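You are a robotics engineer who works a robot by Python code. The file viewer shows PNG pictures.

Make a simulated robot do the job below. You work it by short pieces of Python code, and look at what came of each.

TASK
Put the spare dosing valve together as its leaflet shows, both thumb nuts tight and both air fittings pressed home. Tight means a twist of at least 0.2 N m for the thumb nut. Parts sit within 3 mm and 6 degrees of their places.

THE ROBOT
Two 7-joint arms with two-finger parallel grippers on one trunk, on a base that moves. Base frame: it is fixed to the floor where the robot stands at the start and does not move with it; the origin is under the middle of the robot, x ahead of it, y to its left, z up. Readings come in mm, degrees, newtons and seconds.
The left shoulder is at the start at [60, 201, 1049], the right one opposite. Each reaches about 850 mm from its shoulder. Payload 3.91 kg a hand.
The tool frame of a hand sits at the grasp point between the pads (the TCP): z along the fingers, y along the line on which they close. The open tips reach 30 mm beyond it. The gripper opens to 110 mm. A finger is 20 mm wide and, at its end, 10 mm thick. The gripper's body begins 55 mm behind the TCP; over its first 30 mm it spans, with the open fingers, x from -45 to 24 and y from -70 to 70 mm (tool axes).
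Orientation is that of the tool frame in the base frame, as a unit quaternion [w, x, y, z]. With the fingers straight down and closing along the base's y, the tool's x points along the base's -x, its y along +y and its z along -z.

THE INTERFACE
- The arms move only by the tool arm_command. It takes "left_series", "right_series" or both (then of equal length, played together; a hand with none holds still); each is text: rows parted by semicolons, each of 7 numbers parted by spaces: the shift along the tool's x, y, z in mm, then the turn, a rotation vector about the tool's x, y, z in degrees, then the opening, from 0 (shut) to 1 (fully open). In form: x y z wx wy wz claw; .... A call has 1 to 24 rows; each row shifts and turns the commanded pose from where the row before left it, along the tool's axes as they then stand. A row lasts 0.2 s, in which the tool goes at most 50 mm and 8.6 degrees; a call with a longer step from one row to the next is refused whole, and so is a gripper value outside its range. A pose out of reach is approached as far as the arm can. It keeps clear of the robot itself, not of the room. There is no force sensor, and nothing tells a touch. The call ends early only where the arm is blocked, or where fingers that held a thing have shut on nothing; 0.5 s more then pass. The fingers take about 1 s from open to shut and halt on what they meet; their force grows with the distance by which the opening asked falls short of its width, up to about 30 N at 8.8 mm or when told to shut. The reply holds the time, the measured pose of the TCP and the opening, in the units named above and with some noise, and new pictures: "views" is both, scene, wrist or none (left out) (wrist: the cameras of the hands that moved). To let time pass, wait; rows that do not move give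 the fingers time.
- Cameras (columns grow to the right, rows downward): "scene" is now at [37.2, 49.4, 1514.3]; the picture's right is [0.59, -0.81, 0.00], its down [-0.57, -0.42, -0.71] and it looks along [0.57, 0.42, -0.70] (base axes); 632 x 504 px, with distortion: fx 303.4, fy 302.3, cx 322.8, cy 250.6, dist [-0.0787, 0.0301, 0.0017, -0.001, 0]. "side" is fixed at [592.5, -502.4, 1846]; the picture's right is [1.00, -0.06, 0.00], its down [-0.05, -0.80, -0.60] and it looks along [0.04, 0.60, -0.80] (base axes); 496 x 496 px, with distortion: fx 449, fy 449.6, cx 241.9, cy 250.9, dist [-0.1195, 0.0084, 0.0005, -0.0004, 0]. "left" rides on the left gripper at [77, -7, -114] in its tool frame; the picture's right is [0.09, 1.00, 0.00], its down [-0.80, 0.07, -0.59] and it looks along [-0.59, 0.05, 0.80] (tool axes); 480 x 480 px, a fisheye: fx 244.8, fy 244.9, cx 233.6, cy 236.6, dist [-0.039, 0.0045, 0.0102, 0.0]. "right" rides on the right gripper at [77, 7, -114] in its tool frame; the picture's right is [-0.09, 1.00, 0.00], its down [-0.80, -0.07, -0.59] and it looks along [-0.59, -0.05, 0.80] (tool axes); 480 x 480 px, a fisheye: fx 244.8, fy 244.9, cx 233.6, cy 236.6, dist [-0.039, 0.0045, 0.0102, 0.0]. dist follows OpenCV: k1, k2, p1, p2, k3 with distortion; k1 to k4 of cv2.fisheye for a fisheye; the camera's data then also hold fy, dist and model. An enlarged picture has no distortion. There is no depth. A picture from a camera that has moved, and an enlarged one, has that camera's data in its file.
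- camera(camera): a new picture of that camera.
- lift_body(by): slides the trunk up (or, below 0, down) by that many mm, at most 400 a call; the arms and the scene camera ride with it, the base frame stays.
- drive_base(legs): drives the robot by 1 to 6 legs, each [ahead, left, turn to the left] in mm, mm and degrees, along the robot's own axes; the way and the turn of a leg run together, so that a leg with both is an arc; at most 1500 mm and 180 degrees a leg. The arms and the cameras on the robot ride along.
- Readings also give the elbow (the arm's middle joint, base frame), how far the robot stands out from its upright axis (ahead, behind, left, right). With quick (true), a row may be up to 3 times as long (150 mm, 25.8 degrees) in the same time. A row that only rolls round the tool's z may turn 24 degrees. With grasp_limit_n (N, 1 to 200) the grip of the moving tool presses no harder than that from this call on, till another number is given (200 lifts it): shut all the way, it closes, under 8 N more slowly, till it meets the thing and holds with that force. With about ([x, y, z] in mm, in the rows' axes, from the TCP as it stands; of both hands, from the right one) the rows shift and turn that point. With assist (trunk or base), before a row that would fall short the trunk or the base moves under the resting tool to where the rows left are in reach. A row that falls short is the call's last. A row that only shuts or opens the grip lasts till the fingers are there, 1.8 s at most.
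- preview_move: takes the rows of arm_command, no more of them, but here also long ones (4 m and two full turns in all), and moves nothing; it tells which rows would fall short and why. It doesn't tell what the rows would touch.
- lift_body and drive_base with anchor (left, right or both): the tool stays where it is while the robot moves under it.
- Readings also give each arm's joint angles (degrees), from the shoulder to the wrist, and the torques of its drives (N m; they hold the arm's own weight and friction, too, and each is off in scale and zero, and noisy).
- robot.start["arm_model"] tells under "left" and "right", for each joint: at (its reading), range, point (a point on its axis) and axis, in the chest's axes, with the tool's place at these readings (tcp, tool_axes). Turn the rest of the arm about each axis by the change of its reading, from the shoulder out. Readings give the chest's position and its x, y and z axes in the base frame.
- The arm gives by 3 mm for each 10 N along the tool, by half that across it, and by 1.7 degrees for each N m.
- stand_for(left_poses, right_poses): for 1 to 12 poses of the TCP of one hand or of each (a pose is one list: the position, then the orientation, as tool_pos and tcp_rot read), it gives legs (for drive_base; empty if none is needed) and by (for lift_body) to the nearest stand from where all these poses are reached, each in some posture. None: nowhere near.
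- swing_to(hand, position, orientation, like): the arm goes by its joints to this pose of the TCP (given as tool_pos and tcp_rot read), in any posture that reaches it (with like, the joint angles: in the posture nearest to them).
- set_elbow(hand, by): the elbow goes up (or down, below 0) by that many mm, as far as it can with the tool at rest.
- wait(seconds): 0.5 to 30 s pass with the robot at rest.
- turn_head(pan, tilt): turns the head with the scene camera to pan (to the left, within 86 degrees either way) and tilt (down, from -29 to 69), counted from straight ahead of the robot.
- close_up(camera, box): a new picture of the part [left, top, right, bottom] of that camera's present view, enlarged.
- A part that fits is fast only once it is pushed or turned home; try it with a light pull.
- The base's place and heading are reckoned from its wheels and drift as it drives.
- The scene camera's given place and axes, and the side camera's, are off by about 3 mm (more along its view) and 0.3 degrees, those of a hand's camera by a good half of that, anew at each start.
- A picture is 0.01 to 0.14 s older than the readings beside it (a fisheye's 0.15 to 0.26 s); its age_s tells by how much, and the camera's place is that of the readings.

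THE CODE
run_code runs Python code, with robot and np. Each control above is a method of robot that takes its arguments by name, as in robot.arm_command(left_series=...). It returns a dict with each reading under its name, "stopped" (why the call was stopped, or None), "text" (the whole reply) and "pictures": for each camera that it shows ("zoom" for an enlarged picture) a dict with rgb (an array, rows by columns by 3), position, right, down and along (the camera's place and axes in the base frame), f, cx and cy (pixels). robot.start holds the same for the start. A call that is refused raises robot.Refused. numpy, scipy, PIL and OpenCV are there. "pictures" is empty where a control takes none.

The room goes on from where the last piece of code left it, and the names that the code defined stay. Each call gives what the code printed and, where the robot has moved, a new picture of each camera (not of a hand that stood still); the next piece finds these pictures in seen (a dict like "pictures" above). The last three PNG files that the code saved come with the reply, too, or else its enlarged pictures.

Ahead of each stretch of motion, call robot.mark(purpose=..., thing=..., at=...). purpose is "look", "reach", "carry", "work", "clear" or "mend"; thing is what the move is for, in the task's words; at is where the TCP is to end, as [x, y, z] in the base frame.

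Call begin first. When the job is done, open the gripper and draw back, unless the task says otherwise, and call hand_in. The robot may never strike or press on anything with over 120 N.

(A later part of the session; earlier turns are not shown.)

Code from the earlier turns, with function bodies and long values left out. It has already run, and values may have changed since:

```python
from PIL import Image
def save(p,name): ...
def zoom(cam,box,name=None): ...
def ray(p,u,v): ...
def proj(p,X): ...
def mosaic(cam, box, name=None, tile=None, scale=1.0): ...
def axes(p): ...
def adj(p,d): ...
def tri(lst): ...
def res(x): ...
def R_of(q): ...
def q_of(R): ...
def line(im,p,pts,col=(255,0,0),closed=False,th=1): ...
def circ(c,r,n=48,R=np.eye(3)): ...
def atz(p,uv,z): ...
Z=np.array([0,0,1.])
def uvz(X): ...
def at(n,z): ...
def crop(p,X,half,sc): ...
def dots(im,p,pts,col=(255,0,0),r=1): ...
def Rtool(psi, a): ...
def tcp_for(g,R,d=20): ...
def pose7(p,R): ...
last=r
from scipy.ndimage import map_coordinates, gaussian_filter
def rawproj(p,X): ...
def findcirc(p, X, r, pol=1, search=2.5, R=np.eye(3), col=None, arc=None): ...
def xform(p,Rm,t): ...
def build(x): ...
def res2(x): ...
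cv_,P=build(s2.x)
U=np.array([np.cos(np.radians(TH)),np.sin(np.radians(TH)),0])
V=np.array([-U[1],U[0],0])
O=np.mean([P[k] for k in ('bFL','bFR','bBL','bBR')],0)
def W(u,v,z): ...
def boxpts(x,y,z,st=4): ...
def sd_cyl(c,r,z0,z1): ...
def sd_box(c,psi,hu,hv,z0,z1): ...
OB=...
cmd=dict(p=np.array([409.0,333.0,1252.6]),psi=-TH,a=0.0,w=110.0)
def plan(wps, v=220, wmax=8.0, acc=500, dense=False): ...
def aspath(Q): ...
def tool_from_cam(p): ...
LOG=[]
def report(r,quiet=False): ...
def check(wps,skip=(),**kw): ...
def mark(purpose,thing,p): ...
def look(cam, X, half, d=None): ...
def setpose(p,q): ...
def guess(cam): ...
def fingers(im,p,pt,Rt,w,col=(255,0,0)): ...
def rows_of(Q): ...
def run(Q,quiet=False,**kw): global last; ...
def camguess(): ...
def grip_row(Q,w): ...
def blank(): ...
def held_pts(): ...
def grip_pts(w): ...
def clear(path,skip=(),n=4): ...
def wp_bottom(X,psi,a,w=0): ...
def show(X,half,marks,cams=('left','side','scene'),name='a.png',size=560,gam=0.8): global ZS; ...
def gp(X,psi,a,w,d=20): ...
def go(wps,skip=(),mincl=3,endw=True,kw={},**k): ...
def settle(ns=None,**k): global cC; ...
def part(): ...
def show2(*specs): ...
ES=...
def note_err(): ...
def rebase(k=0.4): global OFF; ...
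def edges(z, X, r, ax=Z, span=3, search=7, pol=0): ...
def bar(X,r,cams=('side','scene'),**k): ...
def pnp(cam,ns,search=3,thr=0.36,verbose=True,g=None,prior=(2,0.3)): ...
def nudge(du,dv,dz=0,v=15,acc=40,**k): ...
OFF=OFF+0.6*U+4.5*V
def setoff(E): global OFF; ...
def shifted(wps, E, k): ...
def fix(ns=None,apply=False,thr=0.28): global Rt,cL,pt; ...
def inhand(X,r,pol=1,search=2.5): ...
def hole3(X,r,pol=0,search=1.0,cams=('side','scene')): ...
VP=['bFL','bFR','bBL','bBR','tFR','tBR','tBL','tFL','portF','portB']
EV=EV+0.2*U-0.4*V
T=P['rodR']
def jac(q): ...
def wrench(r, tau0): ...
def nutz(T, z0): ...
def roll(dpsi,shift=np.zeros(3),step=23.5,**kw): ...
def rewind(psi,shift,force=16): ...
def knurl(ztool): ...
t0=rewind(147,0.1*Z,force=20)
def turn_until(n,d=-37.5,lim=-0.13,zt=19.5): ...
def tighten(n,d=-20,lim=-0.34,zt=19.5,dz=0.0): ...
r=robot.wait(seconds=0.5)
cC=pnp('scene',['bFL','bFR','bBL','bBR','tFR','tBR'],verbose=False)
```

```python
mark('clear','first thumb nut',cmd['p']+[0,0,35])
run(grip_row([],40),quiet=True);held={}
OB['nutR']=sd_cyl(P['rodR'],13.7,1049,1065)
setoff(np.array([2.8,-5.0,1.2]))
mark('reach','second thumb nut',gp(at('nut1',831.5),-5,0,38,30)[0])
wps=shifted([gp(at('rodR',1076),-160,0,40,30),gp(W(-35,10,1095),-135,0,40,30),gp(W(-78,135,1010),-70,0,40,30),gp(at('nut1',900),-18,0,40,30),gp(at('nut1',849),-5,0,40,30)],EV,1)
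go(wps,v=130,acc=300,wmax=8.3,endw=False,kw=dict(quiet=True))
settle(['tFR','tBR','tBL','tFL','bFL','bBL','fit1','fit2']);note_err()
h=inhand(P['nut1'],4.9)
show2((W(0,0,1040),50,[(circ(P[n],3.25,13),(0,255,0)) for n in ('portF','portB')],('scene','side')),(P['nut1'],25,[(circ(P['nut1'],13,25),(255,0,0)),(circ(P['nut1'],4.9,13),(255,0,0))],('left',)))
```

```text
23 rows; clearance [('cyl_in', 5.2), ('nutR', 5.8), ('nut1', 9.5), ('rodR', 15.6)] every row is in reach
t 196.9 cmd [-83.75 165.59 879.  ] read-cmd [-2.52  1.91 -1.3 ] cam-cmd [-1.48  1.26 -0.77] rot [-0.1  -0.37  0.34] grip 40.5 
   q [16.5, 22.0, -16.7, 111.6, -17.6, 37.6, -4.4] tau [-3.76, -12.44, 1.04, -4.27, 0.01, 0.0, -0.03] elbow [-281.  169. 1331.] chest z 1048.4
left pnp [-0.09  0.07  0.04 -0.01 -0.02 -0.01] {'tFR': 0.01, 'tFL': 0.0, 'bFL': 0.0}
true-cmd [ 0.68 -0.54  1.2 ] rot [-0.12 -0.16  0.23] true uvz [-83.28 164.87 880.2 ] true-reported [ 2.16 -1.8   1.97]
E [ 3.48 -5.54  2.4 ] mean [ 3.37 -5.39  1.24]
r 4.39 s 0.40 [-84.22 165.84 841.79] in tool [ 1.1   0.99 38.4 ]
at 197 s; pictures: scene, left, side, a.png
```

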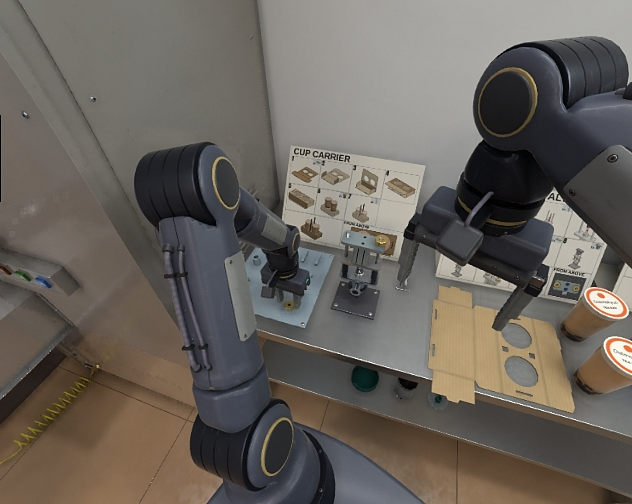

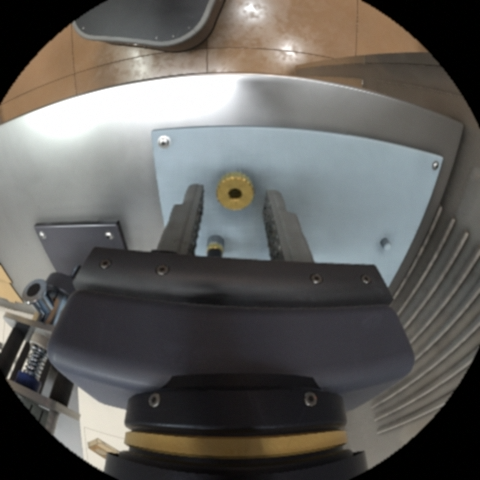

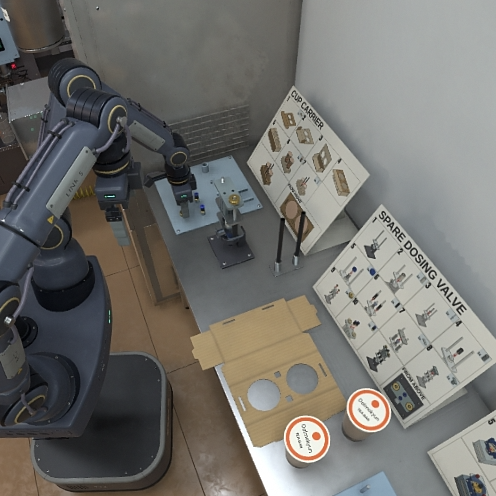

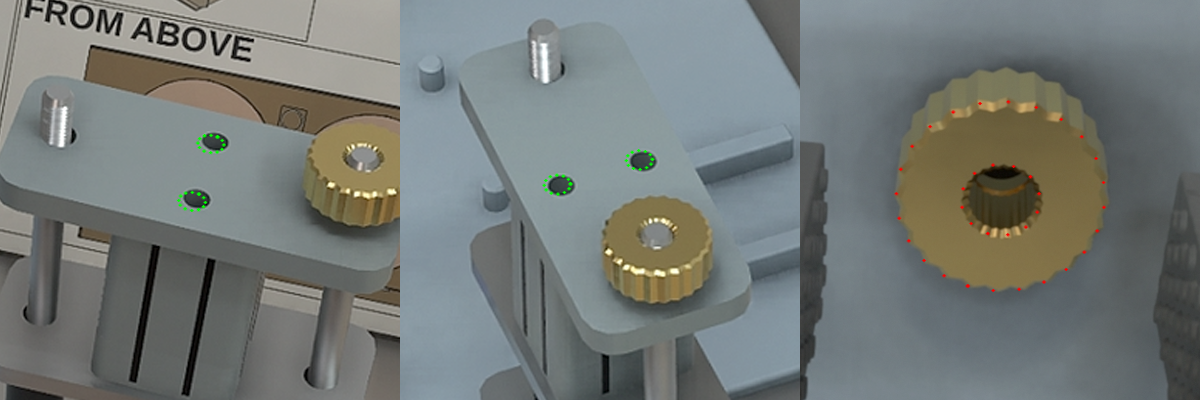

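```python
def ports():
    show(W(0,0,1049),25,[],cams=('side','scene'),size=100)
    for n in ('portF','portB'):
        X,e=hole3(P[n],3.25,1,search=2);print(n,uvz(X),e);P[n]=X
ports()
setoff(0.5*OFF+0.5*np.array(ES[-1]))
Q=plan([gp(at('nut1',831.4),-5,0,36,30)],v=40,acc=100)
run(grip_row(Q,0),grasp_limit_n=25)
fix(['tFR','tBR','tBL','tFL','bFL','bBL','bFR']);note_err()
h=inhand(P['nut1']-0.6*Z,4.4)-[0,0,0.6]
assert 24<last['left_grip_width']<28
held=dict(top=h,ax=np.array([0,0,-1.]),L=15.5,r=13.5)
del OB['nut1'];p0=cmd['p']+EV-OFF;setoff(EV)
T=P['rodL']
wps=[(p0+[0,0,45],8,0,0),wp_bottom(W(-66,140,1030),75,0),wp_bottom(W(-22,68,1100),135,0),wp_bottom(T+[0,0,18],155,0),wp_bottom(T+[0,0,3.5],155,0)]
mark('carry','second thumb nut onto the left rod',wp_bottom(T+[0,0,-11],155,0)[0])
go(wps,skip=('tray',),v=130,acc=260,wmax=8.4,endw=False,kw=dict(quiet=True))
settle(VP);top,bot,ax=part()
show(T+[0,0,6],25,[(circ(top,13,25),(255,0,0)),(circ(top,4.9,13),(255,0,0)),(circ(at('rodL',1049.4),3.9,13),(0,255,0))],size=440)
```

```text
portF [ -10.23   -0.37 1049.76] [np.float64(0.06865453089102233), np.float64(0.0686545308914434)]
portB [  11.65   -0.39 1049.66] [np.float64(0.04825247608642619), np.float64(0.04825247608650416)]
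t 199.1 cmd [-83.75 165.59 861.4 ] read-cmd [-1.92  1.41 -1.2 ] cam-cmd [-2.94  3.18 -2.82] rot [-0.05 -0.39  0.35] grip 25.5 
   q [17.8, 24.7, -16.7, 111.9, -17.3, 34.1, -4.8] tau [-4.06, -12.99, 0.72, -3.88, -0.06, -0.05, 0.03] elbow [-266.  171. 1322.] chest z 1048.4
left pnp [-0.06 -0.05 -0.05  0.02 -0.03 -0.  ] {'tFR': 0.03, 'tFL': 0.01, 'bFR': 0.01}
true-cmd [ 0.23 -0.05 -0.17] rot [-0.18 -0.19  0.26] true uvz [-83.55 165.47 861.23] true-reported [ 3.17 -3.23  2.65]
E [ 3.37 -5.32  1.63] mean [ 3.36 -5.27  1.22]
r 4.48 s 0.35 [-83.95 165.81 841.19] in tool [ 0.48  0.38 20.04]
23 rows; clearance [('rodL', 10.2), ('cyl_in', 19.8), ('fit1', 33.7), ('fit2', 34.3)] every row is in reach
t 204.4 cmd [   0.11   38.7  1104.04] read-cmd [-3.87 -0.55 -0.74] cam-cmd [-5.04  0.22 -0.88] rot [0.05 0.04 0.18] grip 25.5 
   q [-17.1, 20.9, -26.3, 77.4, -11.0, 81.2, 168.0] tau [-4.44, -10.82, 1.26, -7.13, 0.03, -0.05, -0.04] elbow [-309.  108. 1358.] chest z 1048.4
left pnp [-0.01 -0.01  0.03  0.   -0.01  0.01] {'bBL': 0.1, 'bBR': 0.2, 'tBR': 0.17, 'tBL': 0.24, 'tFL': 0.12, 'portF': 0.18, 'portB': 0.02}
true-cmd [-1.69 -0.38 -0.09] rot [-0.16  0.27  0.13] true uvz [  -1.62   38.88 1103.95] true-reported [ 3.35 -0.6   0.79]
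held top [  -1.44   38.31 1084.51] bottom [  -1.53   38.3  1069.01]
at 204 s; pictures: scene, left, side, a.png
```

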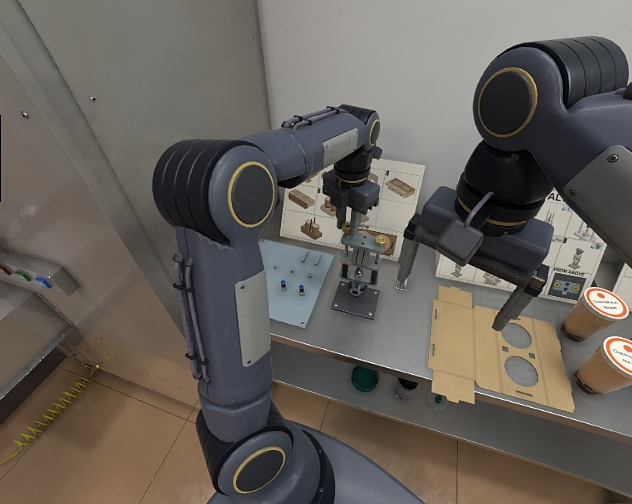

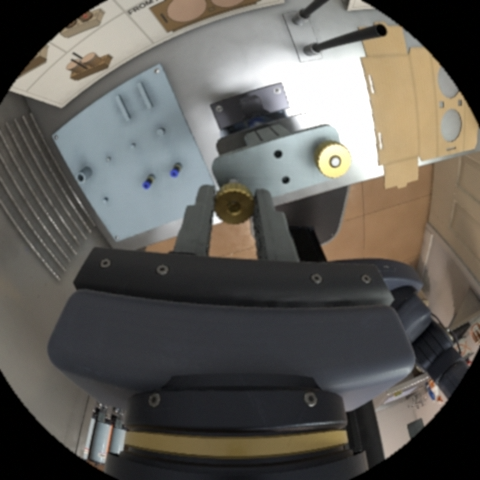

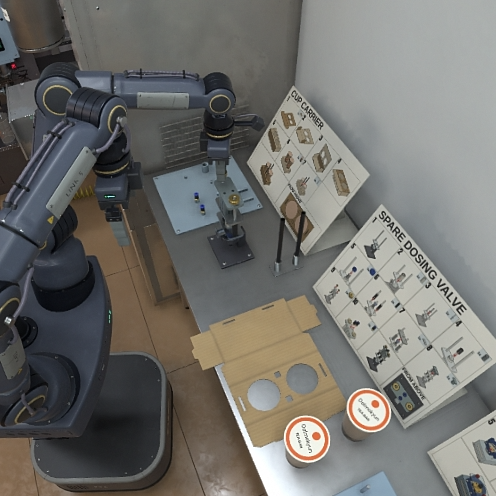

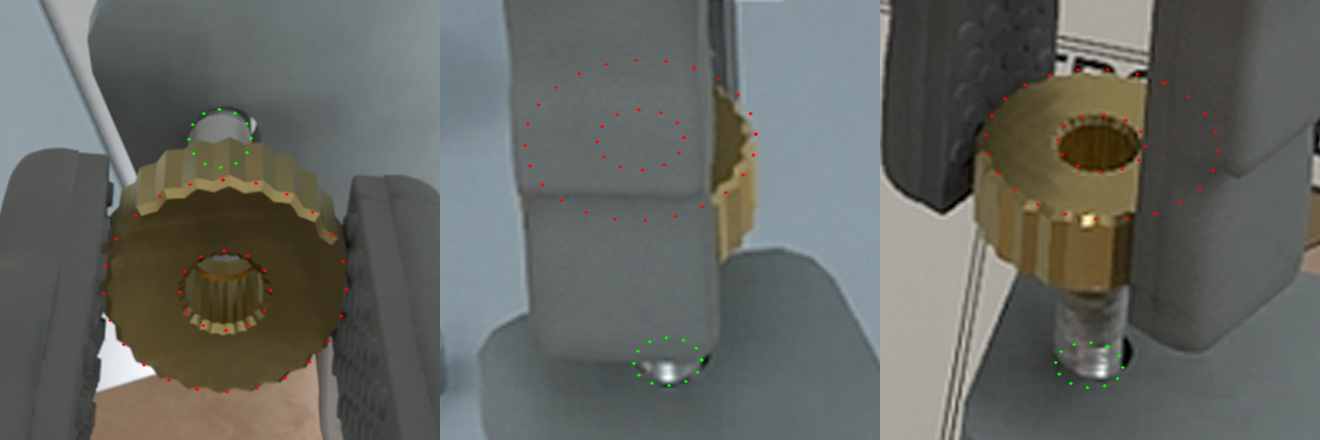

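```python
tau0=(np.array(LOG[-1]['r']['left_joint torques'])+np.array(LOG[-2]['r']['left_joint torques']))/2;t0=tau0
d=1.5*U-0.2*V
r=run(plan([(cmd['p']+d-1.0*Z,155,0,0),(cmd['p']+d-7.5*Z,155,0,0)],v=12,acc=40),quiet=True);w=wrench(r,tau0);print(w)
if w[2]>-4:
    r=nudge(0,0,-8.5,v=14);print(wrench(r,tau0))
settle(VP);top,bot,ax=part();print(wrench(LOG[-1]['r'],tau0))
show(T+[0,0,0],25,[(circ(top,13,25),(255,0,0)),(circ(top,4.9,13),(255,0,0))],size=400)
```

```text
[ 0.66  0.36 -0.39 -0.01]
[ 1.    1.52 -6.71 -0.01]
t 207.3 cmd [   1.61   38.5  1088.04] read-cmd [-3.65 -1.24  0.36] cam-cmd [-2.99  1.56  0.26] rot [-0.1  -0.07  0.16] grip 25.5 
   q [-16.3, 21.8, -26.4, 78.8, -10.6, 78.8, 167.6] tau [-3.11, -9.64, 0.19, -5.52, -0.35, -0.14, -0.04] elbow [-302.  103. 1356.] chest z 1048.3
left pnp [ 0.05  0.04 -0.02 -0.01  0.01 -0.  ] {'bBL': 0.13, 'bBR': 0.24, 'tBR': 0.15, 'tBL': 0.26, 'tFL': 0.18, 'portF': 0.15, 'portB': 0.03}
true-cmd [-0.81 -0.18  1.71] rot [-0.21  0.25  0.06] true uvz [   0.78   38.58 1089.75] true-reported [ 2.18 -1.74  1.46]
held top [   0.95   38.   1070.31] bottom [   0.87   37.97 1054.81]
[ 0.31  1.65 -5.39  0.01]
at 207 s; pictures: scene, left, side, a.png
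```

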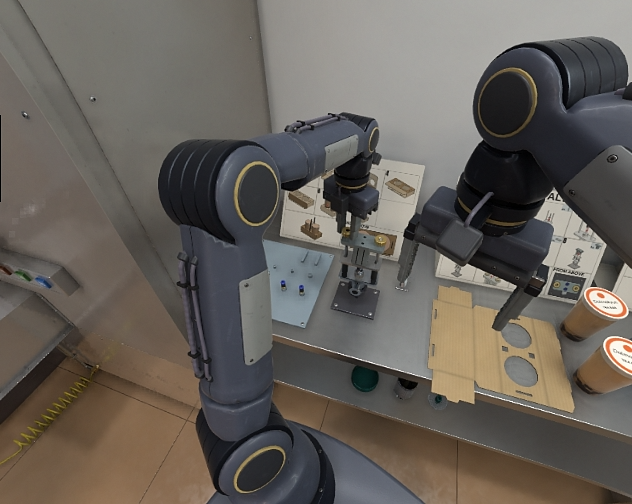

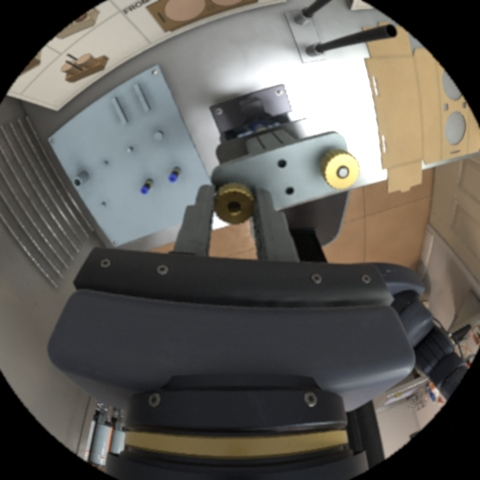

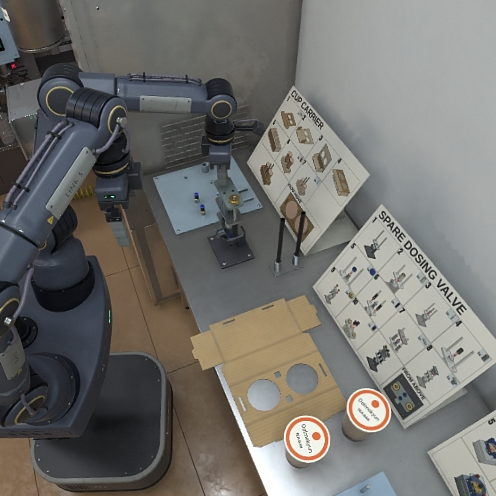

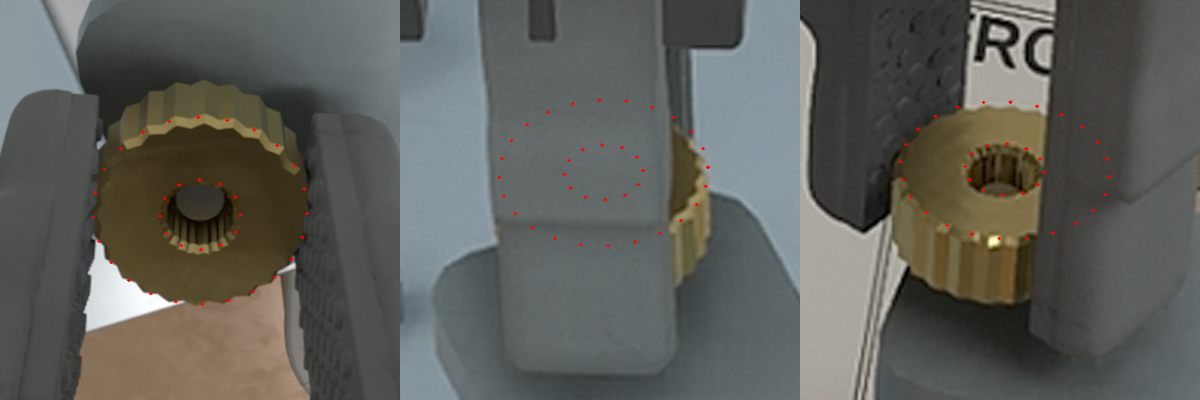

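```python
mark('work','second thumb nut: screw it down',cmd['p']-4*Z)
def after(r,zexp):
    global cC
    cC=pnp('scene',['bFL','bFR','bBL','bBR','tFR','tBR'],verbose=False);o=nutz(T,zexp)[0]
    print(r['left_joint torques'],'j7',r['left_joint angles'][6],r['left_grip_width'],o);return o[1],r['left_joint torques'][6]
r=roll(-338,-0.3*Z-0.3*V,grasp_limit_n=16);zn,tq=after(r,1068.6)
for i in range(3):
    if not(zn<1069.2-1.05*i and tq>-0.16): print('stop');break
    t0=rewind(152,0.1*Z)
    r=roll(-335,-1.3*Z);zn,tq=after(r,zn-1.1)
show(T+[0,0,0],25,[(circ(at('rodL',zn+0.5),4.9,13),(255,0,0))],cams=('side','scene'),size=400)
```

```text
[-3.6, -13.44, 2.46, -5.6, -0.23, -0.41, -0.08] j7 -157.0 25.4 ('scene', np.float64(1068.29), np.float64(0.04), np.float64(4.31), np.float64(0.45))
regrip 25.6 [1.15 0.21 0.37 0.03] j7 164.8 free tau7 -0.06
[-3.6, -14.46, 2.08, -5.93, -0.41, 0.6, -0.05] j7 -157.3 25.9 ('scene', np.float64(1067.29), np.float64(0.14), np.float64(4.31), np.float64(0.47))
regrip 26.5 [-0.37 -0.41  0.92  0.12] j7 164.0 free tau7 -0.08
[-3.59, -14.23, 2.69, -5.87, -0.19, 0.39, -0.24] j7 -156.4 25.7 ('scene', np.float64(1066.17), np.float64(0.02), np.float64(4.27), np.float64(0.48))
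stop
at 229 s; pictures: scene, left, side, a.png
```

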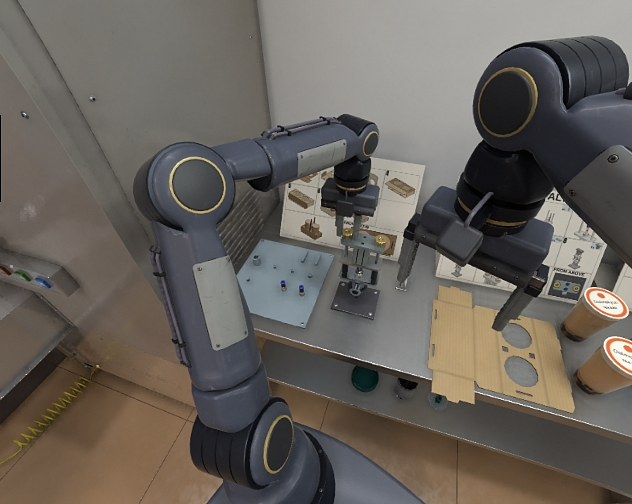

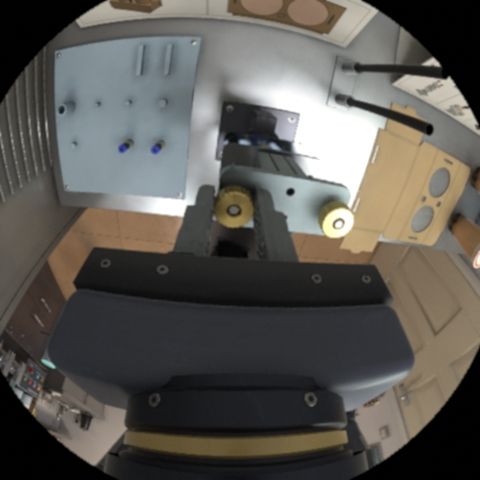

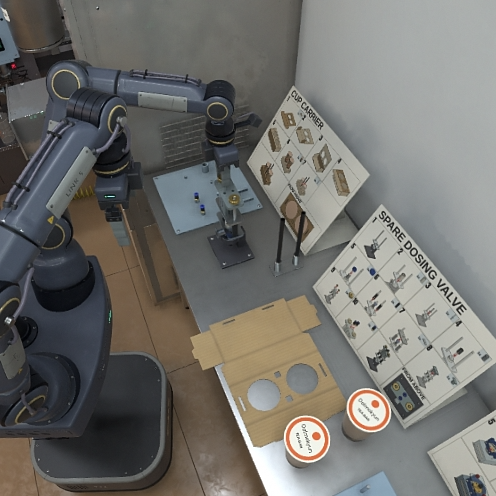

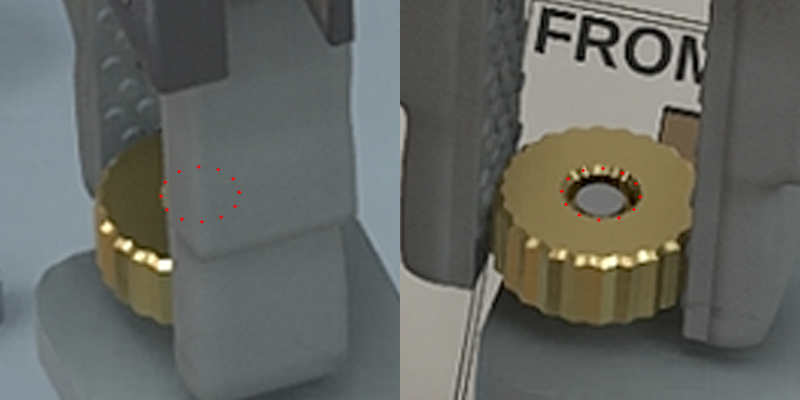

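```python
settle(VP)
print(nutz(P['rodL'],1066.2)[0],nutz(P['rodR'],1064.5))
h=inhand(at('rodL',1066.2),4.4)
show2((at('rodL',1060),22,[(circ(at('rodL',1066.7),13,25),(255,0,0))],('left','scene')),(at('rodR',1060),22,[(circ(at('rodR',1066.7),13,25),(255,0,0)),(circ(at('rodR',1064.9),13,25),(0,255,0))],('scene','left')))
```

```text
t 229.4 cmd [   1.61   38.2  1085.34] read-cmd [-1.85  0.64 -0.84] cam-cmd [-2.78  1.01 -0.3 ] rot [-0.3  -0.24  0.45] grip 25.7 
   q [20.0, 21.6, 24.5, 79.4, -28.9, 82.5, -156.5] tau [-4.08, -14.55, 2.37, -5.82, 0.03, 0.47, -0.13] elbow [-279.  176. 1328.] chest z 1047.8
left pnp [-0.06  0.05 -0.07  0.01 -0.01  0.01] {'bBL': 0.06, 'bBR': 0.2, 'tFR': 0.08, 'tBR': 0.24, 'tFL': 0.06, 'portF': 0.03, 'portB': 0.02}
true-cmd [-0.04  0.25 -0.43] rot [-0.38 -0.17  0.35] true uvz [   1.64   38.45 1084.91] true-reported [ 2.73 -0.75 -0.13]
('scene', np.float64(1066.35), np.float64(0.11), np.float64(4.31), np.float64(0.48)) [('scene', np.float64(1065.77), np.float64(0.43), np.float64(5.33), np.float64(0.18)), ('side', np.float64(1062.95), np.float64(0.21), np.float64(4.98), np.float64(0.15))]
r 4.19 s 0.48 [   0.5    37.95 1066.2 ] in tool [-1.14  0.42 18.71]
at 229 s; pictures: scene, side, a.png
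```

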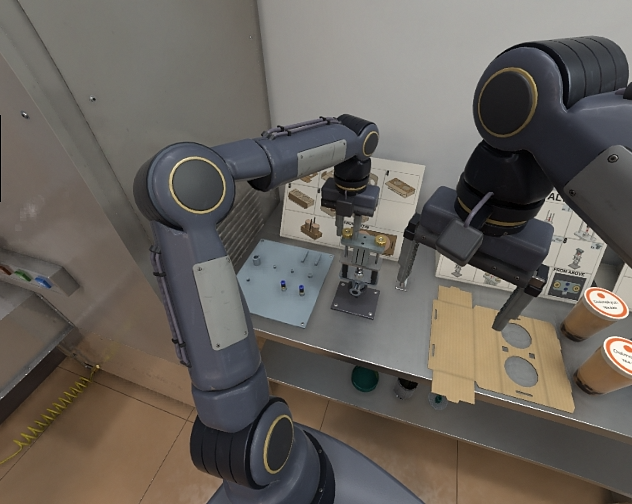

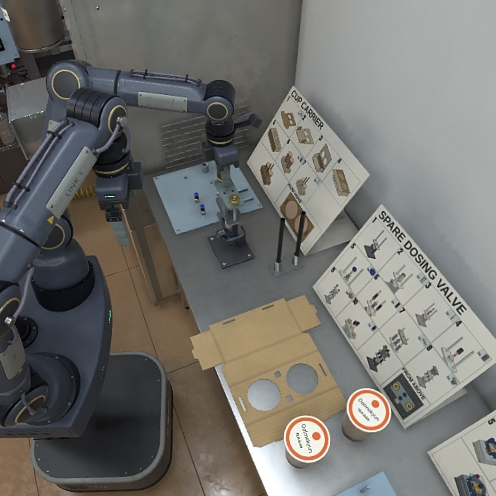

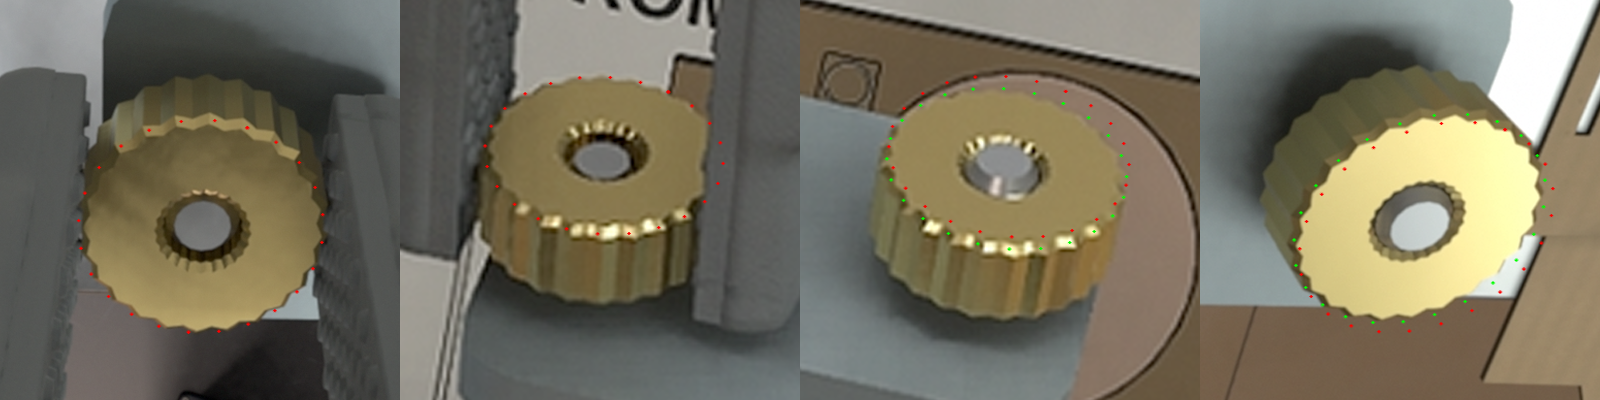

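```python
t0=rewind(152,0.6*Z-0.8*U,force=20)
k0=knurl(19)
r=roll(-335,-1.3*Z);zn,tq=after(r,1065.2);print(k0,knurl(19))
show(T+[0,0,0],25,[(circ(at('rodL',1065.6),13,25),(255,0,0))],cams=('side','scene'),size=400)
```

```text
regrip 25.8 [-1.85 -0.78 -0.04  0.02] j7 165.0 free tau7 0.01
[-3.67, -14.76, 2.26, -6.0, -0.34, 0.36, -0.24] j7 -156.7 26.2 ('scene', np.float64(1065.84), np.float64(0.1), np.float64(4.29), np.float64(0.48))
(np.float64(2.7), np.float64(0.76)) (np.float64(7.0), np.float64(0.77))
at 239 s; pictures: scene, side, a.png
```

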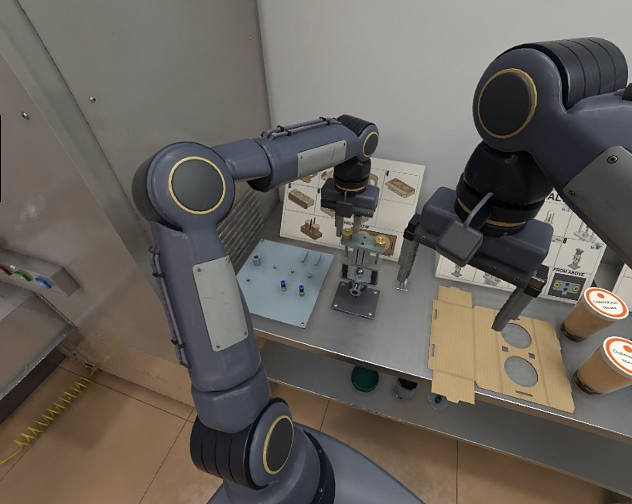

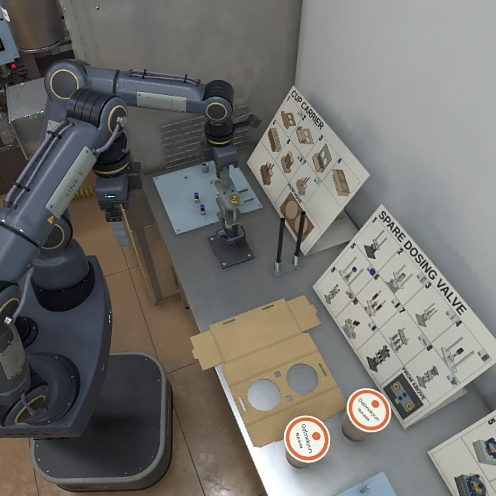

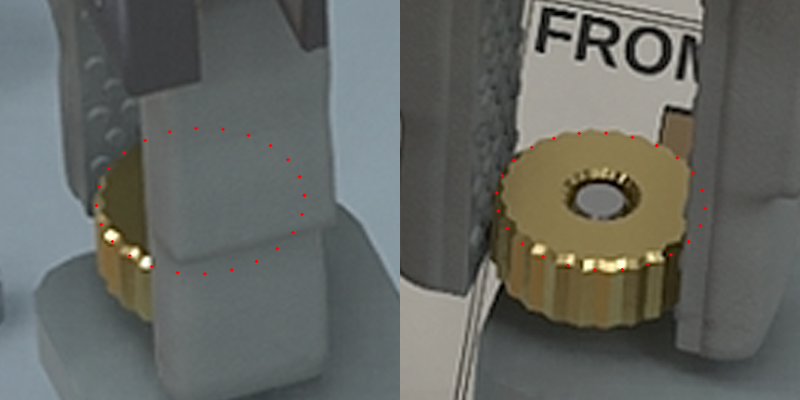

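```python
settle(VP)
def rr_outline(c,z,hu=22.3,hv=50.4,rc=9.5):
    pts=[]
    for su,sv,a0 in ((1,1,0),(-1,1,90),(-1,-1,180),(1,-1,270)):
        for a in np.radians(a0+np.linspace(0,90,4)): pts.append(W(c[0]+su*(hu-rc)+rc*np.cos(a),c[1]+sv*(hv-rc)+rc*np.sin(a),z))
    for v in np.linspace(-35,35,11): pts+= [W(c[0]-hu,c[1]+v,z),W(c[0]+hu,c[1]+v,z)]
    return np.array(pts)
def front(pts): return pts[(pts-O)@U<-10]
marks=[(rr_outline((0.4,0.2),1049.4),(255,0,0)),(front(rr_outline((0.4,0.2),986)),(0,255,0)),(front(rr_outline((0.3,0.1),930.5)),(0,255,255))]
m=setpose(mosaic('scene',[330,222,395,300],scale=2.6),cC);m=crop(m,W(0,0,1000),(480,520),1.0);m['rgb']=(255*(m['rgb']/255.)**0.75).astype(np.uint8)
def edge_z(p,u,vs,z0,rng=2.5):
    out=[];zs=np.arange(-rng,rng,0.03)
    for v in vs:
        pts=np.array([[W(u,v+dv,z0+dz) for dz in zs] for dv in np.linspace(-2.5,2.5,9)]);uv=proj(p,pts)
        pr=np.stack([map_coordinates(p['rgb'][...,c].astype(float),[uv[...,1],uv[...,0]],order=1).mean(0) for c in range(3)],1)
        out.append(z0+zs[np.linalg.norm(gaussian_filter(pr,(8,0),order=(1,0)),axis=1).argmax()])
    return np.array(out)
vs=np.array([-18,-9,0,9,18,27,36.])
for nm,z0 in (('cyl top',1049.6),('cyl flange bottom',1040.3),('plate top',986),('body flange',930.5)):
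    e=edge_z(m,-21.9,vs,z0);print(nm,e,'tilt deg',np.degrees(np.polyfit(vs,e,1)[0]).round(2))
for pts,col in marks: dots(m['rgb'],m,pts,col)
save(m,'a.png')
```

```text
t 239.2 cmd [   0.81   38.2  1084.64] read-cmd [-3.39  0.7   0.76] cam-cmd [-4.39  0.14 -1.27] rot [-0.1  -0.22  0.39] grip 25.8 
   q [19.2, 21.1, 23.4, 80.0, -28.5, 82.2, -156.7] tau [-3.68, -14.55, 2.35, -6.09, -0.39, 0.34, -0.2] elbow [-285.  175. 1332.] chest z 1049.1
left pnp [-0.02 -0.02 -0.01 -0.   -0.    0.  ] {'bBL': 0.04, 'bBR': 0.22, 'tFR': 0.1, 'tBR': 0.25, 'tFL': 0.05, 'portF': 0.08, 'portB': 0.05}
true-cmd [-1.57 -0.4   0.79] rot [-0.24 -0.14  0.3 ] true uvz [  -0.81   38.33 1085.43] true-reported [ 2.82 -0.53  2.06]
cyl top [1049.95 1050.19 1050.46 1050.73 1050.97 1051.18 1051.45] tilt deg 1.59
cyl flange bottom [1041.97 1042.18 1042.39 1042.42 1040.17 1040.23 1038.19] tilt deg -3.97
plate top [987.67 987.67 987.64 987.82 987.55 987.76 987.79] tilt deg 0.1
body flange [930.58 931.42 929.05 931.51 930.55 930.79 930.88] tilt deg 0.26
at 239 s; pictures: scene, side, a.png
```

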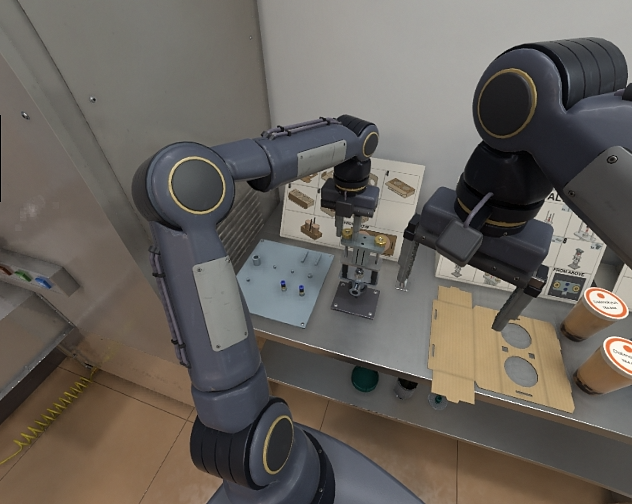

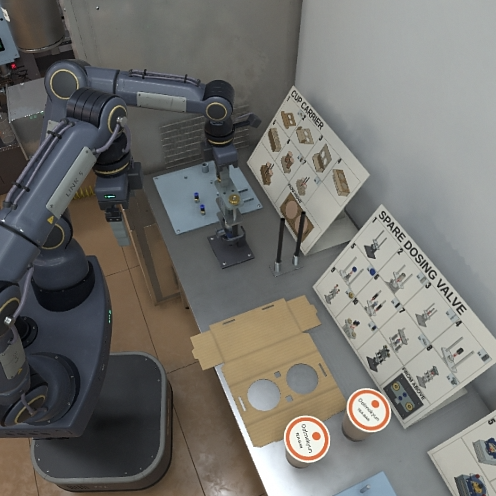

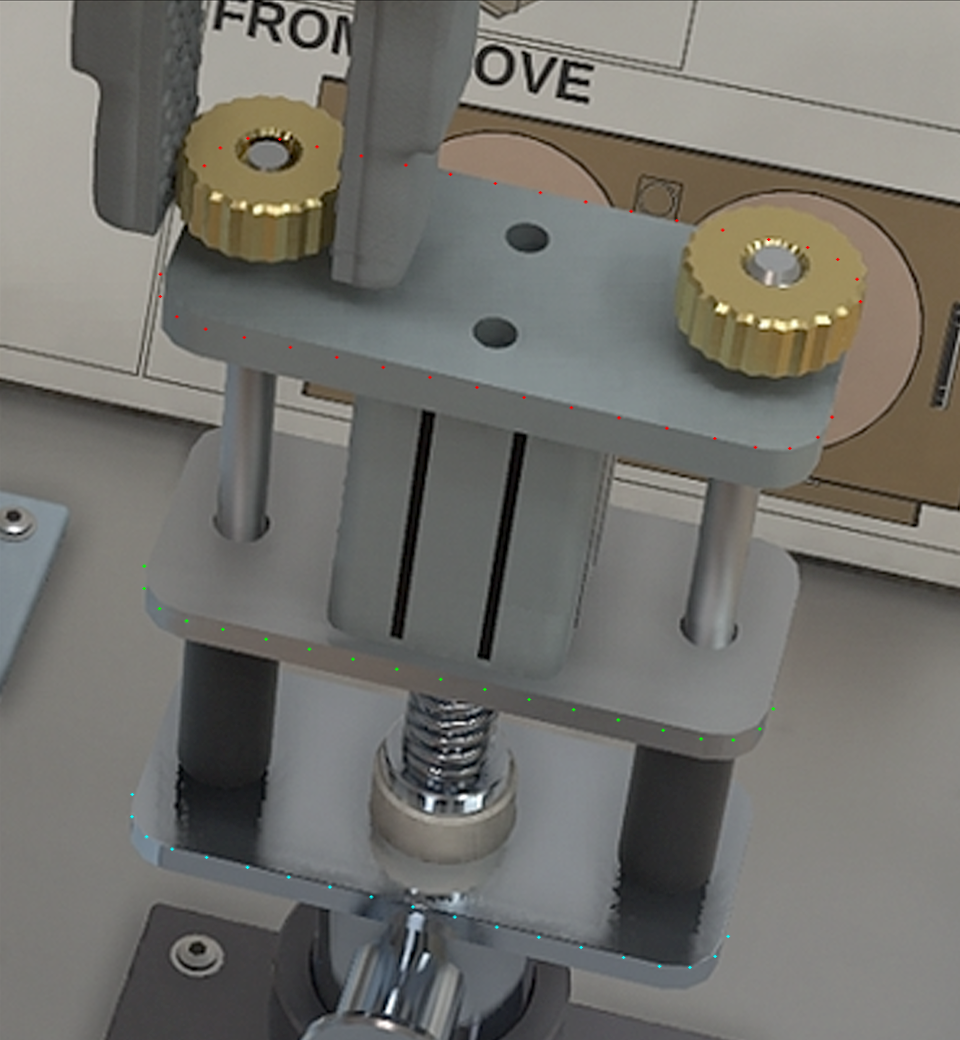

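```python
held={}
CR=W(1.5,-37.6,1084.3);CL=W(1.2,38.2,1085.0)
mark('mend','first thumb nut: ease it so that the cylinder sits flat',CR)
run(grip_row([],40),quiet=True)
OB['nutL']=sd_cyl(P['rodL'],13.7,1049,1066.5)
def hop(A,B,psi0,psi1,w=40):
    f=lambda k:psi0+(psi1-psi0)*k
    return [(A+14*Z,f(.12),0,w),(A+0.14*(B-A)+23*Z,f(.28),0,w),(B+0.14*(A-B)+23*Z,f(.72),0,w),(B+14*Z,f(.88),0,w),(B,psi1,0,w)]
r=go(hop(cmd['p'],CR,-183,-183),v=80,acc=160,mincl=2.5,endw=False,kw=dict(quiet=True));t0=np.array(r['left_joint torques'])
r=run(grip_row([],0),quiet=True,grasp_limit_n=30);print(r['left_grip_width'],wrench(r,t0),knurl(19.5))
r=roll(22,step=8);print(r['left_joint torques'][6],knurl(19.5))
r=roll(138,0.4*Z,step=20);print(r['left_joint torques'][6],knurl(19.5))
cC=pnp('scene',['bFL','bFR','bBL','bBR','tFR','tBR'],verbose=False)
def tilt():
    z=setpose(look('scene',W(-20,0,1049),45),cC);vs=np.array([-18,-12,-6,0,6,12,18.]);e=edge_z(z,-21.9,vs,1050.1,2.0);print('flange edge',e,'tilt deg',np.degrees(np.polyfit(vs,e,1)[0]).round(2))
tilt()
show(at('rodR',1060),22,[(circ(at('rodR',1065.2),13,25),(255,0,0))],size=400)
```

```text
10 rows; clearance [('cyl_in', 5.0), ('nutR', 6.1), ('nutL', 6.3), ('rodR', 12.0)] every row is in reach
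25.9 [-0.76  1.99  0.99  0.03] (np.float64(-4.0), np.float64(0.76))
0.15 (np.float64(-2.7), np.float64(0.75))
0.1 (np.float64(0.1), np.float64(0.77))
flange edge [1049.27 1049.48 1049.66 1049.81 1050.02 1050.23 1050.38] tilt deg 1.77
at 246 s; pictures: scene, left, side, a.png
```

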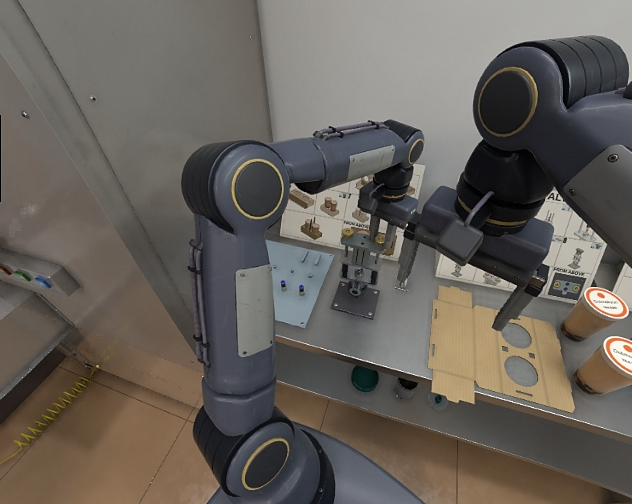

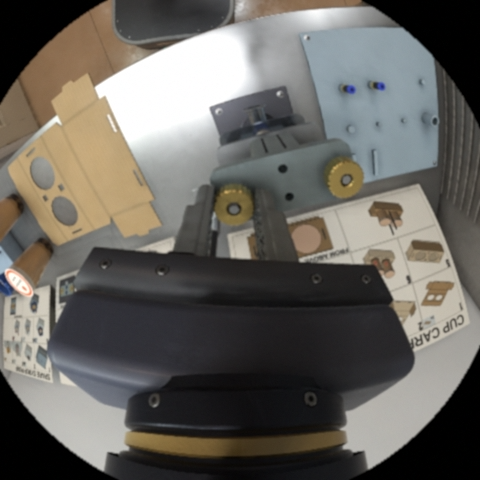

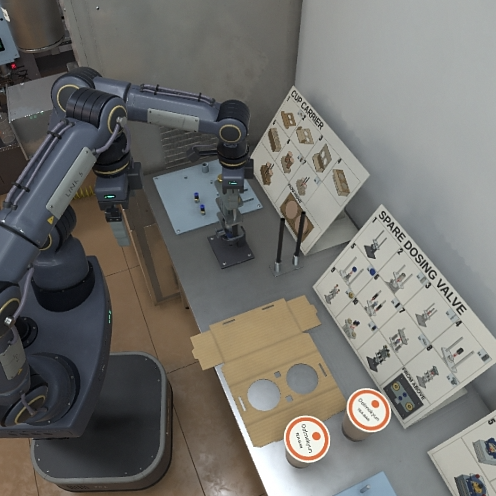

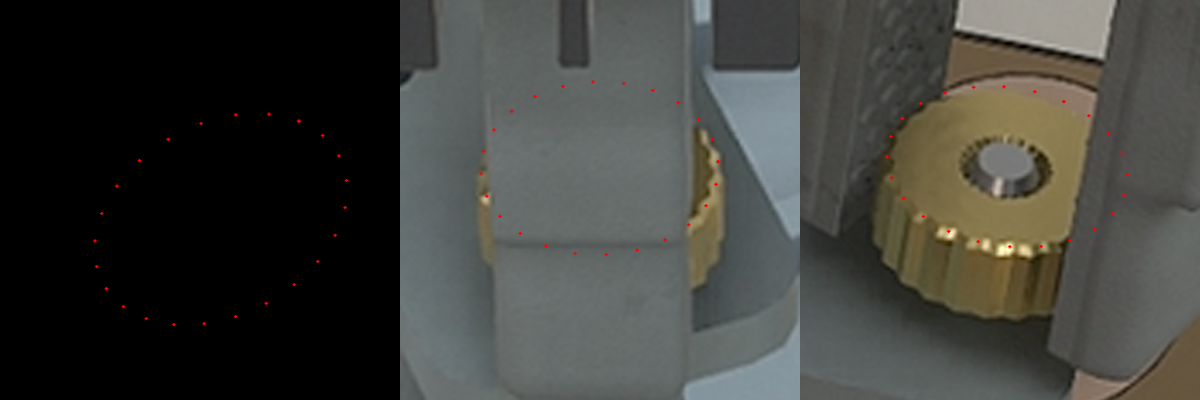

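```python
settle(VP);print(knurl(19.5),wrench(LOG[-1]['r'],t0))
show(at('rodR',1062),17,[],cams=('left','scene'),size=400);A=np.array(Image.open('a.png'))
r=roll(37.5,0.15*Z,step=15);print(r['left_joint torques'][6])
settle(VP);print(knurl(19.5),wrench(LOG[-1]['r'],t0));tilt()
show(at('rodR',1062),17,[],cams=('left','scene'),size=400)
Image.fromarray(np.hstack([A,np.array(Image.open('a.png'))])).save('a.png')
```

```text
t 246.8 cmd [   1.5  -37.6 1084.7] read-cmd [-2.15 -1.26 -1.  ] cam-cmd [-3.45 -0.1  -2.22] rot [ 0.16 -0.06 -0.04] grip 25.9 
   q [-7.1, 25.7, -1.2, 76.4, -19.9, 80.7, 5.5] tau [-4.27, -13.38, 1.85, -7.39, -0.15, -0.31, -0.07] elbow [-275.  110. 1341.] chest z 1048.9
left pnp [ 0.07  0.02 -0.02  0.    0.01  0.01] {'bFL': 0.04, 'bFR': 0.03, 'tFR': 0.03, 'tBL': 0.02, 'portF': 0.09, 'portB': 0.1}
true-cmd [-0.9  -0.93 -0.22] rot [ 0.27  0.13 -0.06] true uvz [   0.35  -38.19 1084.48] true-reported [ 2.54 -0.83  2.  ]
(np.float64(0.3), np.float64(0.77)) [ 3.22  0.76 -0.08  0.01]
0.03
t 248.2 cmd [   1.5   -37.6  1084.85] read-cmd [-3.55  0.14 -1.95] cam-cmd [-2.67  0.54 -1.54] rot [ 0.13 -0.56  0.51] grip 25.5 
   q [-11.6, 25.5, -8.0, 76.8, -17.0, 79.4, 41.3] tau [-4.23, -13.39, 1.02, -6.48, -0.36, 0.38, -0.1] elbow [-281.  101. 1348.] chest z 1048.9
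left pnp [-0.06  0.   -0.04  0.   -0.02  0.02] {'bFL': 0.09, 'bFR': 0.1, 'bBR': 0.05, 'tFR': 0.03, 'tBL': 0.2, 'tFL': 0.33, 'portF': 0.23}
true-cmd [-0.15 -0.63 -0.18] rot [ 0.1  -0.33  0.31] true uvz [   1.15  -38.14 1084.67] true-reported [ 2.51 -1.17  1.36]
(np.float64(-7.2), np.float64(0.79)) [ 0.56  2.91 -0.49 -0.02]
flange edge [1049.33 1049.45 1049.66 1049.84 1050.08 1050.2  1050.41] tilt deg 1.76
at 248 s; pictures: scene, left, side, a.png
```

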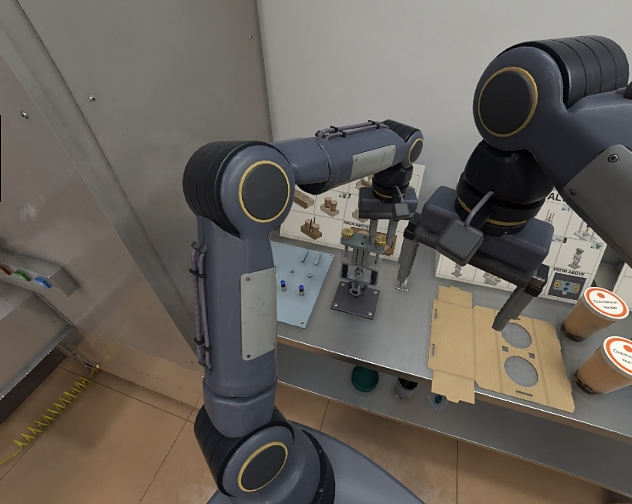

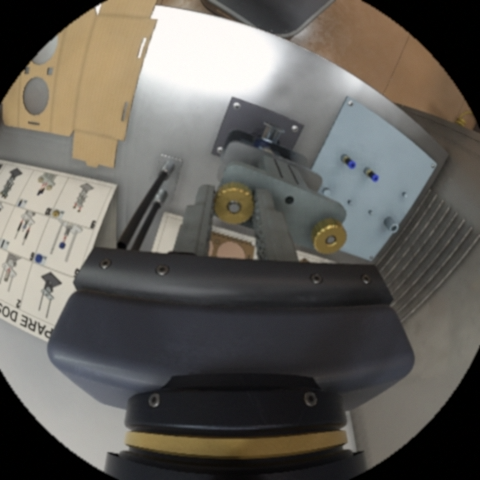

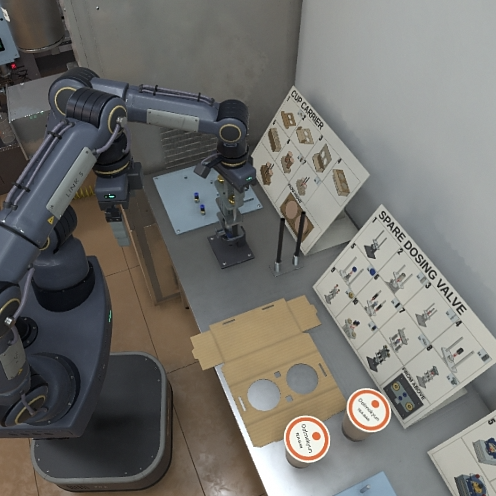

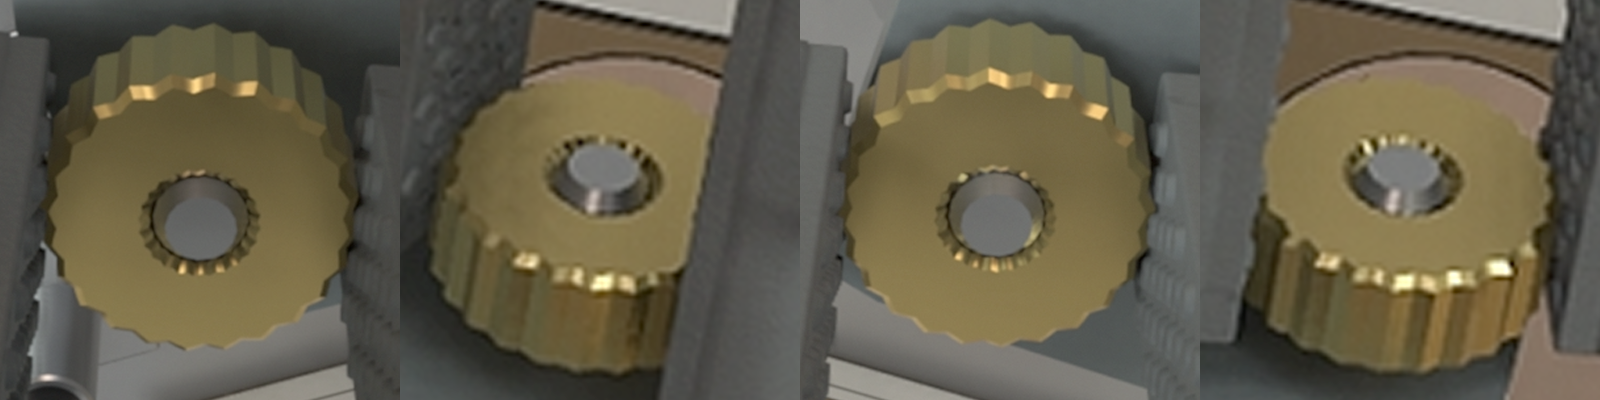

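```python
mark('mend','second thumb nut: ease it so that the cylinder can sit flat',CL)
run(grip_row([],40),quiet=True)
r=go(hop(cmd['p'],CL+0.8*Z,cmd['psi'],-90),v=80,acc=200,wmax=8.4,mincl=2.5,endw=False,kw=dict(quiet=True));t0=np.array(r['left_joint torques'])
r=run(grip_row([],0),quiet=True,grasp_limit_n=200);print(r['left_grip_width'],wrench(r,t0),knurl(19.5))
r=roll(232.5,0.8*Z,step=20);print(r['left_joint torques'][6])
settle(VP);print(knurl(19.5));tilt();print(nutz(P['rodL'],1066.6)[0])
show2((at('rodL',1060),22,[(circ(at('rodL',1066.7),13,25),(255,0,0))],('left','scene')),(at('rodR',1060),22,[(circ(at('rodR',1064.9),13,25),(0,255,0))],('scene',)))
```

```text
15 rows; clearance [('nutL', 5.5), ('cyl_in', 5.7), ('nutR', 6.1), ('rodR', 12.8)] every row is in reach
26.1 [-3.61  0.22 -0.74 -0.05] (np.float64(7.1), np.float64(0.75))
0.07
t 256.8 cmd [   1.2   38.2 1086.6] read-cmd [-2.16 -1.03 -0.7 ] cam-cmd [-1.92  0.13 -1.13] rot [-0.12 -0.53  0.43] grip 25.3 
   q [-20.0, 22.2, -31.8, 79.5, -8.2, 77.4, 153.7] tau [-3.15, -10.58, -0.19, -5.56, -0.49, 0.77, 0.02] elbow [-304.  101. 1358.] chest z 1047.8
left pnp [ 0.12  0.02  0.02  0.    0.02 -0.01] {'bBL': 0.1, 'bBR': 0.09, 'tBR': 0.07, 'tBL': 0.05, 'portF': 0.13, 'portB': 0.1}
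true-cmd [ 1.51 -0.04  0.87] rot [-0.4  -0.1   0.36] true uvz [   2.62   37.67 1087.47] true-reported [ 3.43 -0.17  2.  ]
(np.float64(-0.7), np.float64(0.74))
flange edge [1049.42 1049.6  1049.81 1050.05 1050.26 1050.47 1050.65] tilt deg 2.01
('scene', np.float64(1066.39), np.float64(0.53), np.float64(4.56), np.float64(0.25))
at 257 s; pictures: scene, left, side, a.png
```

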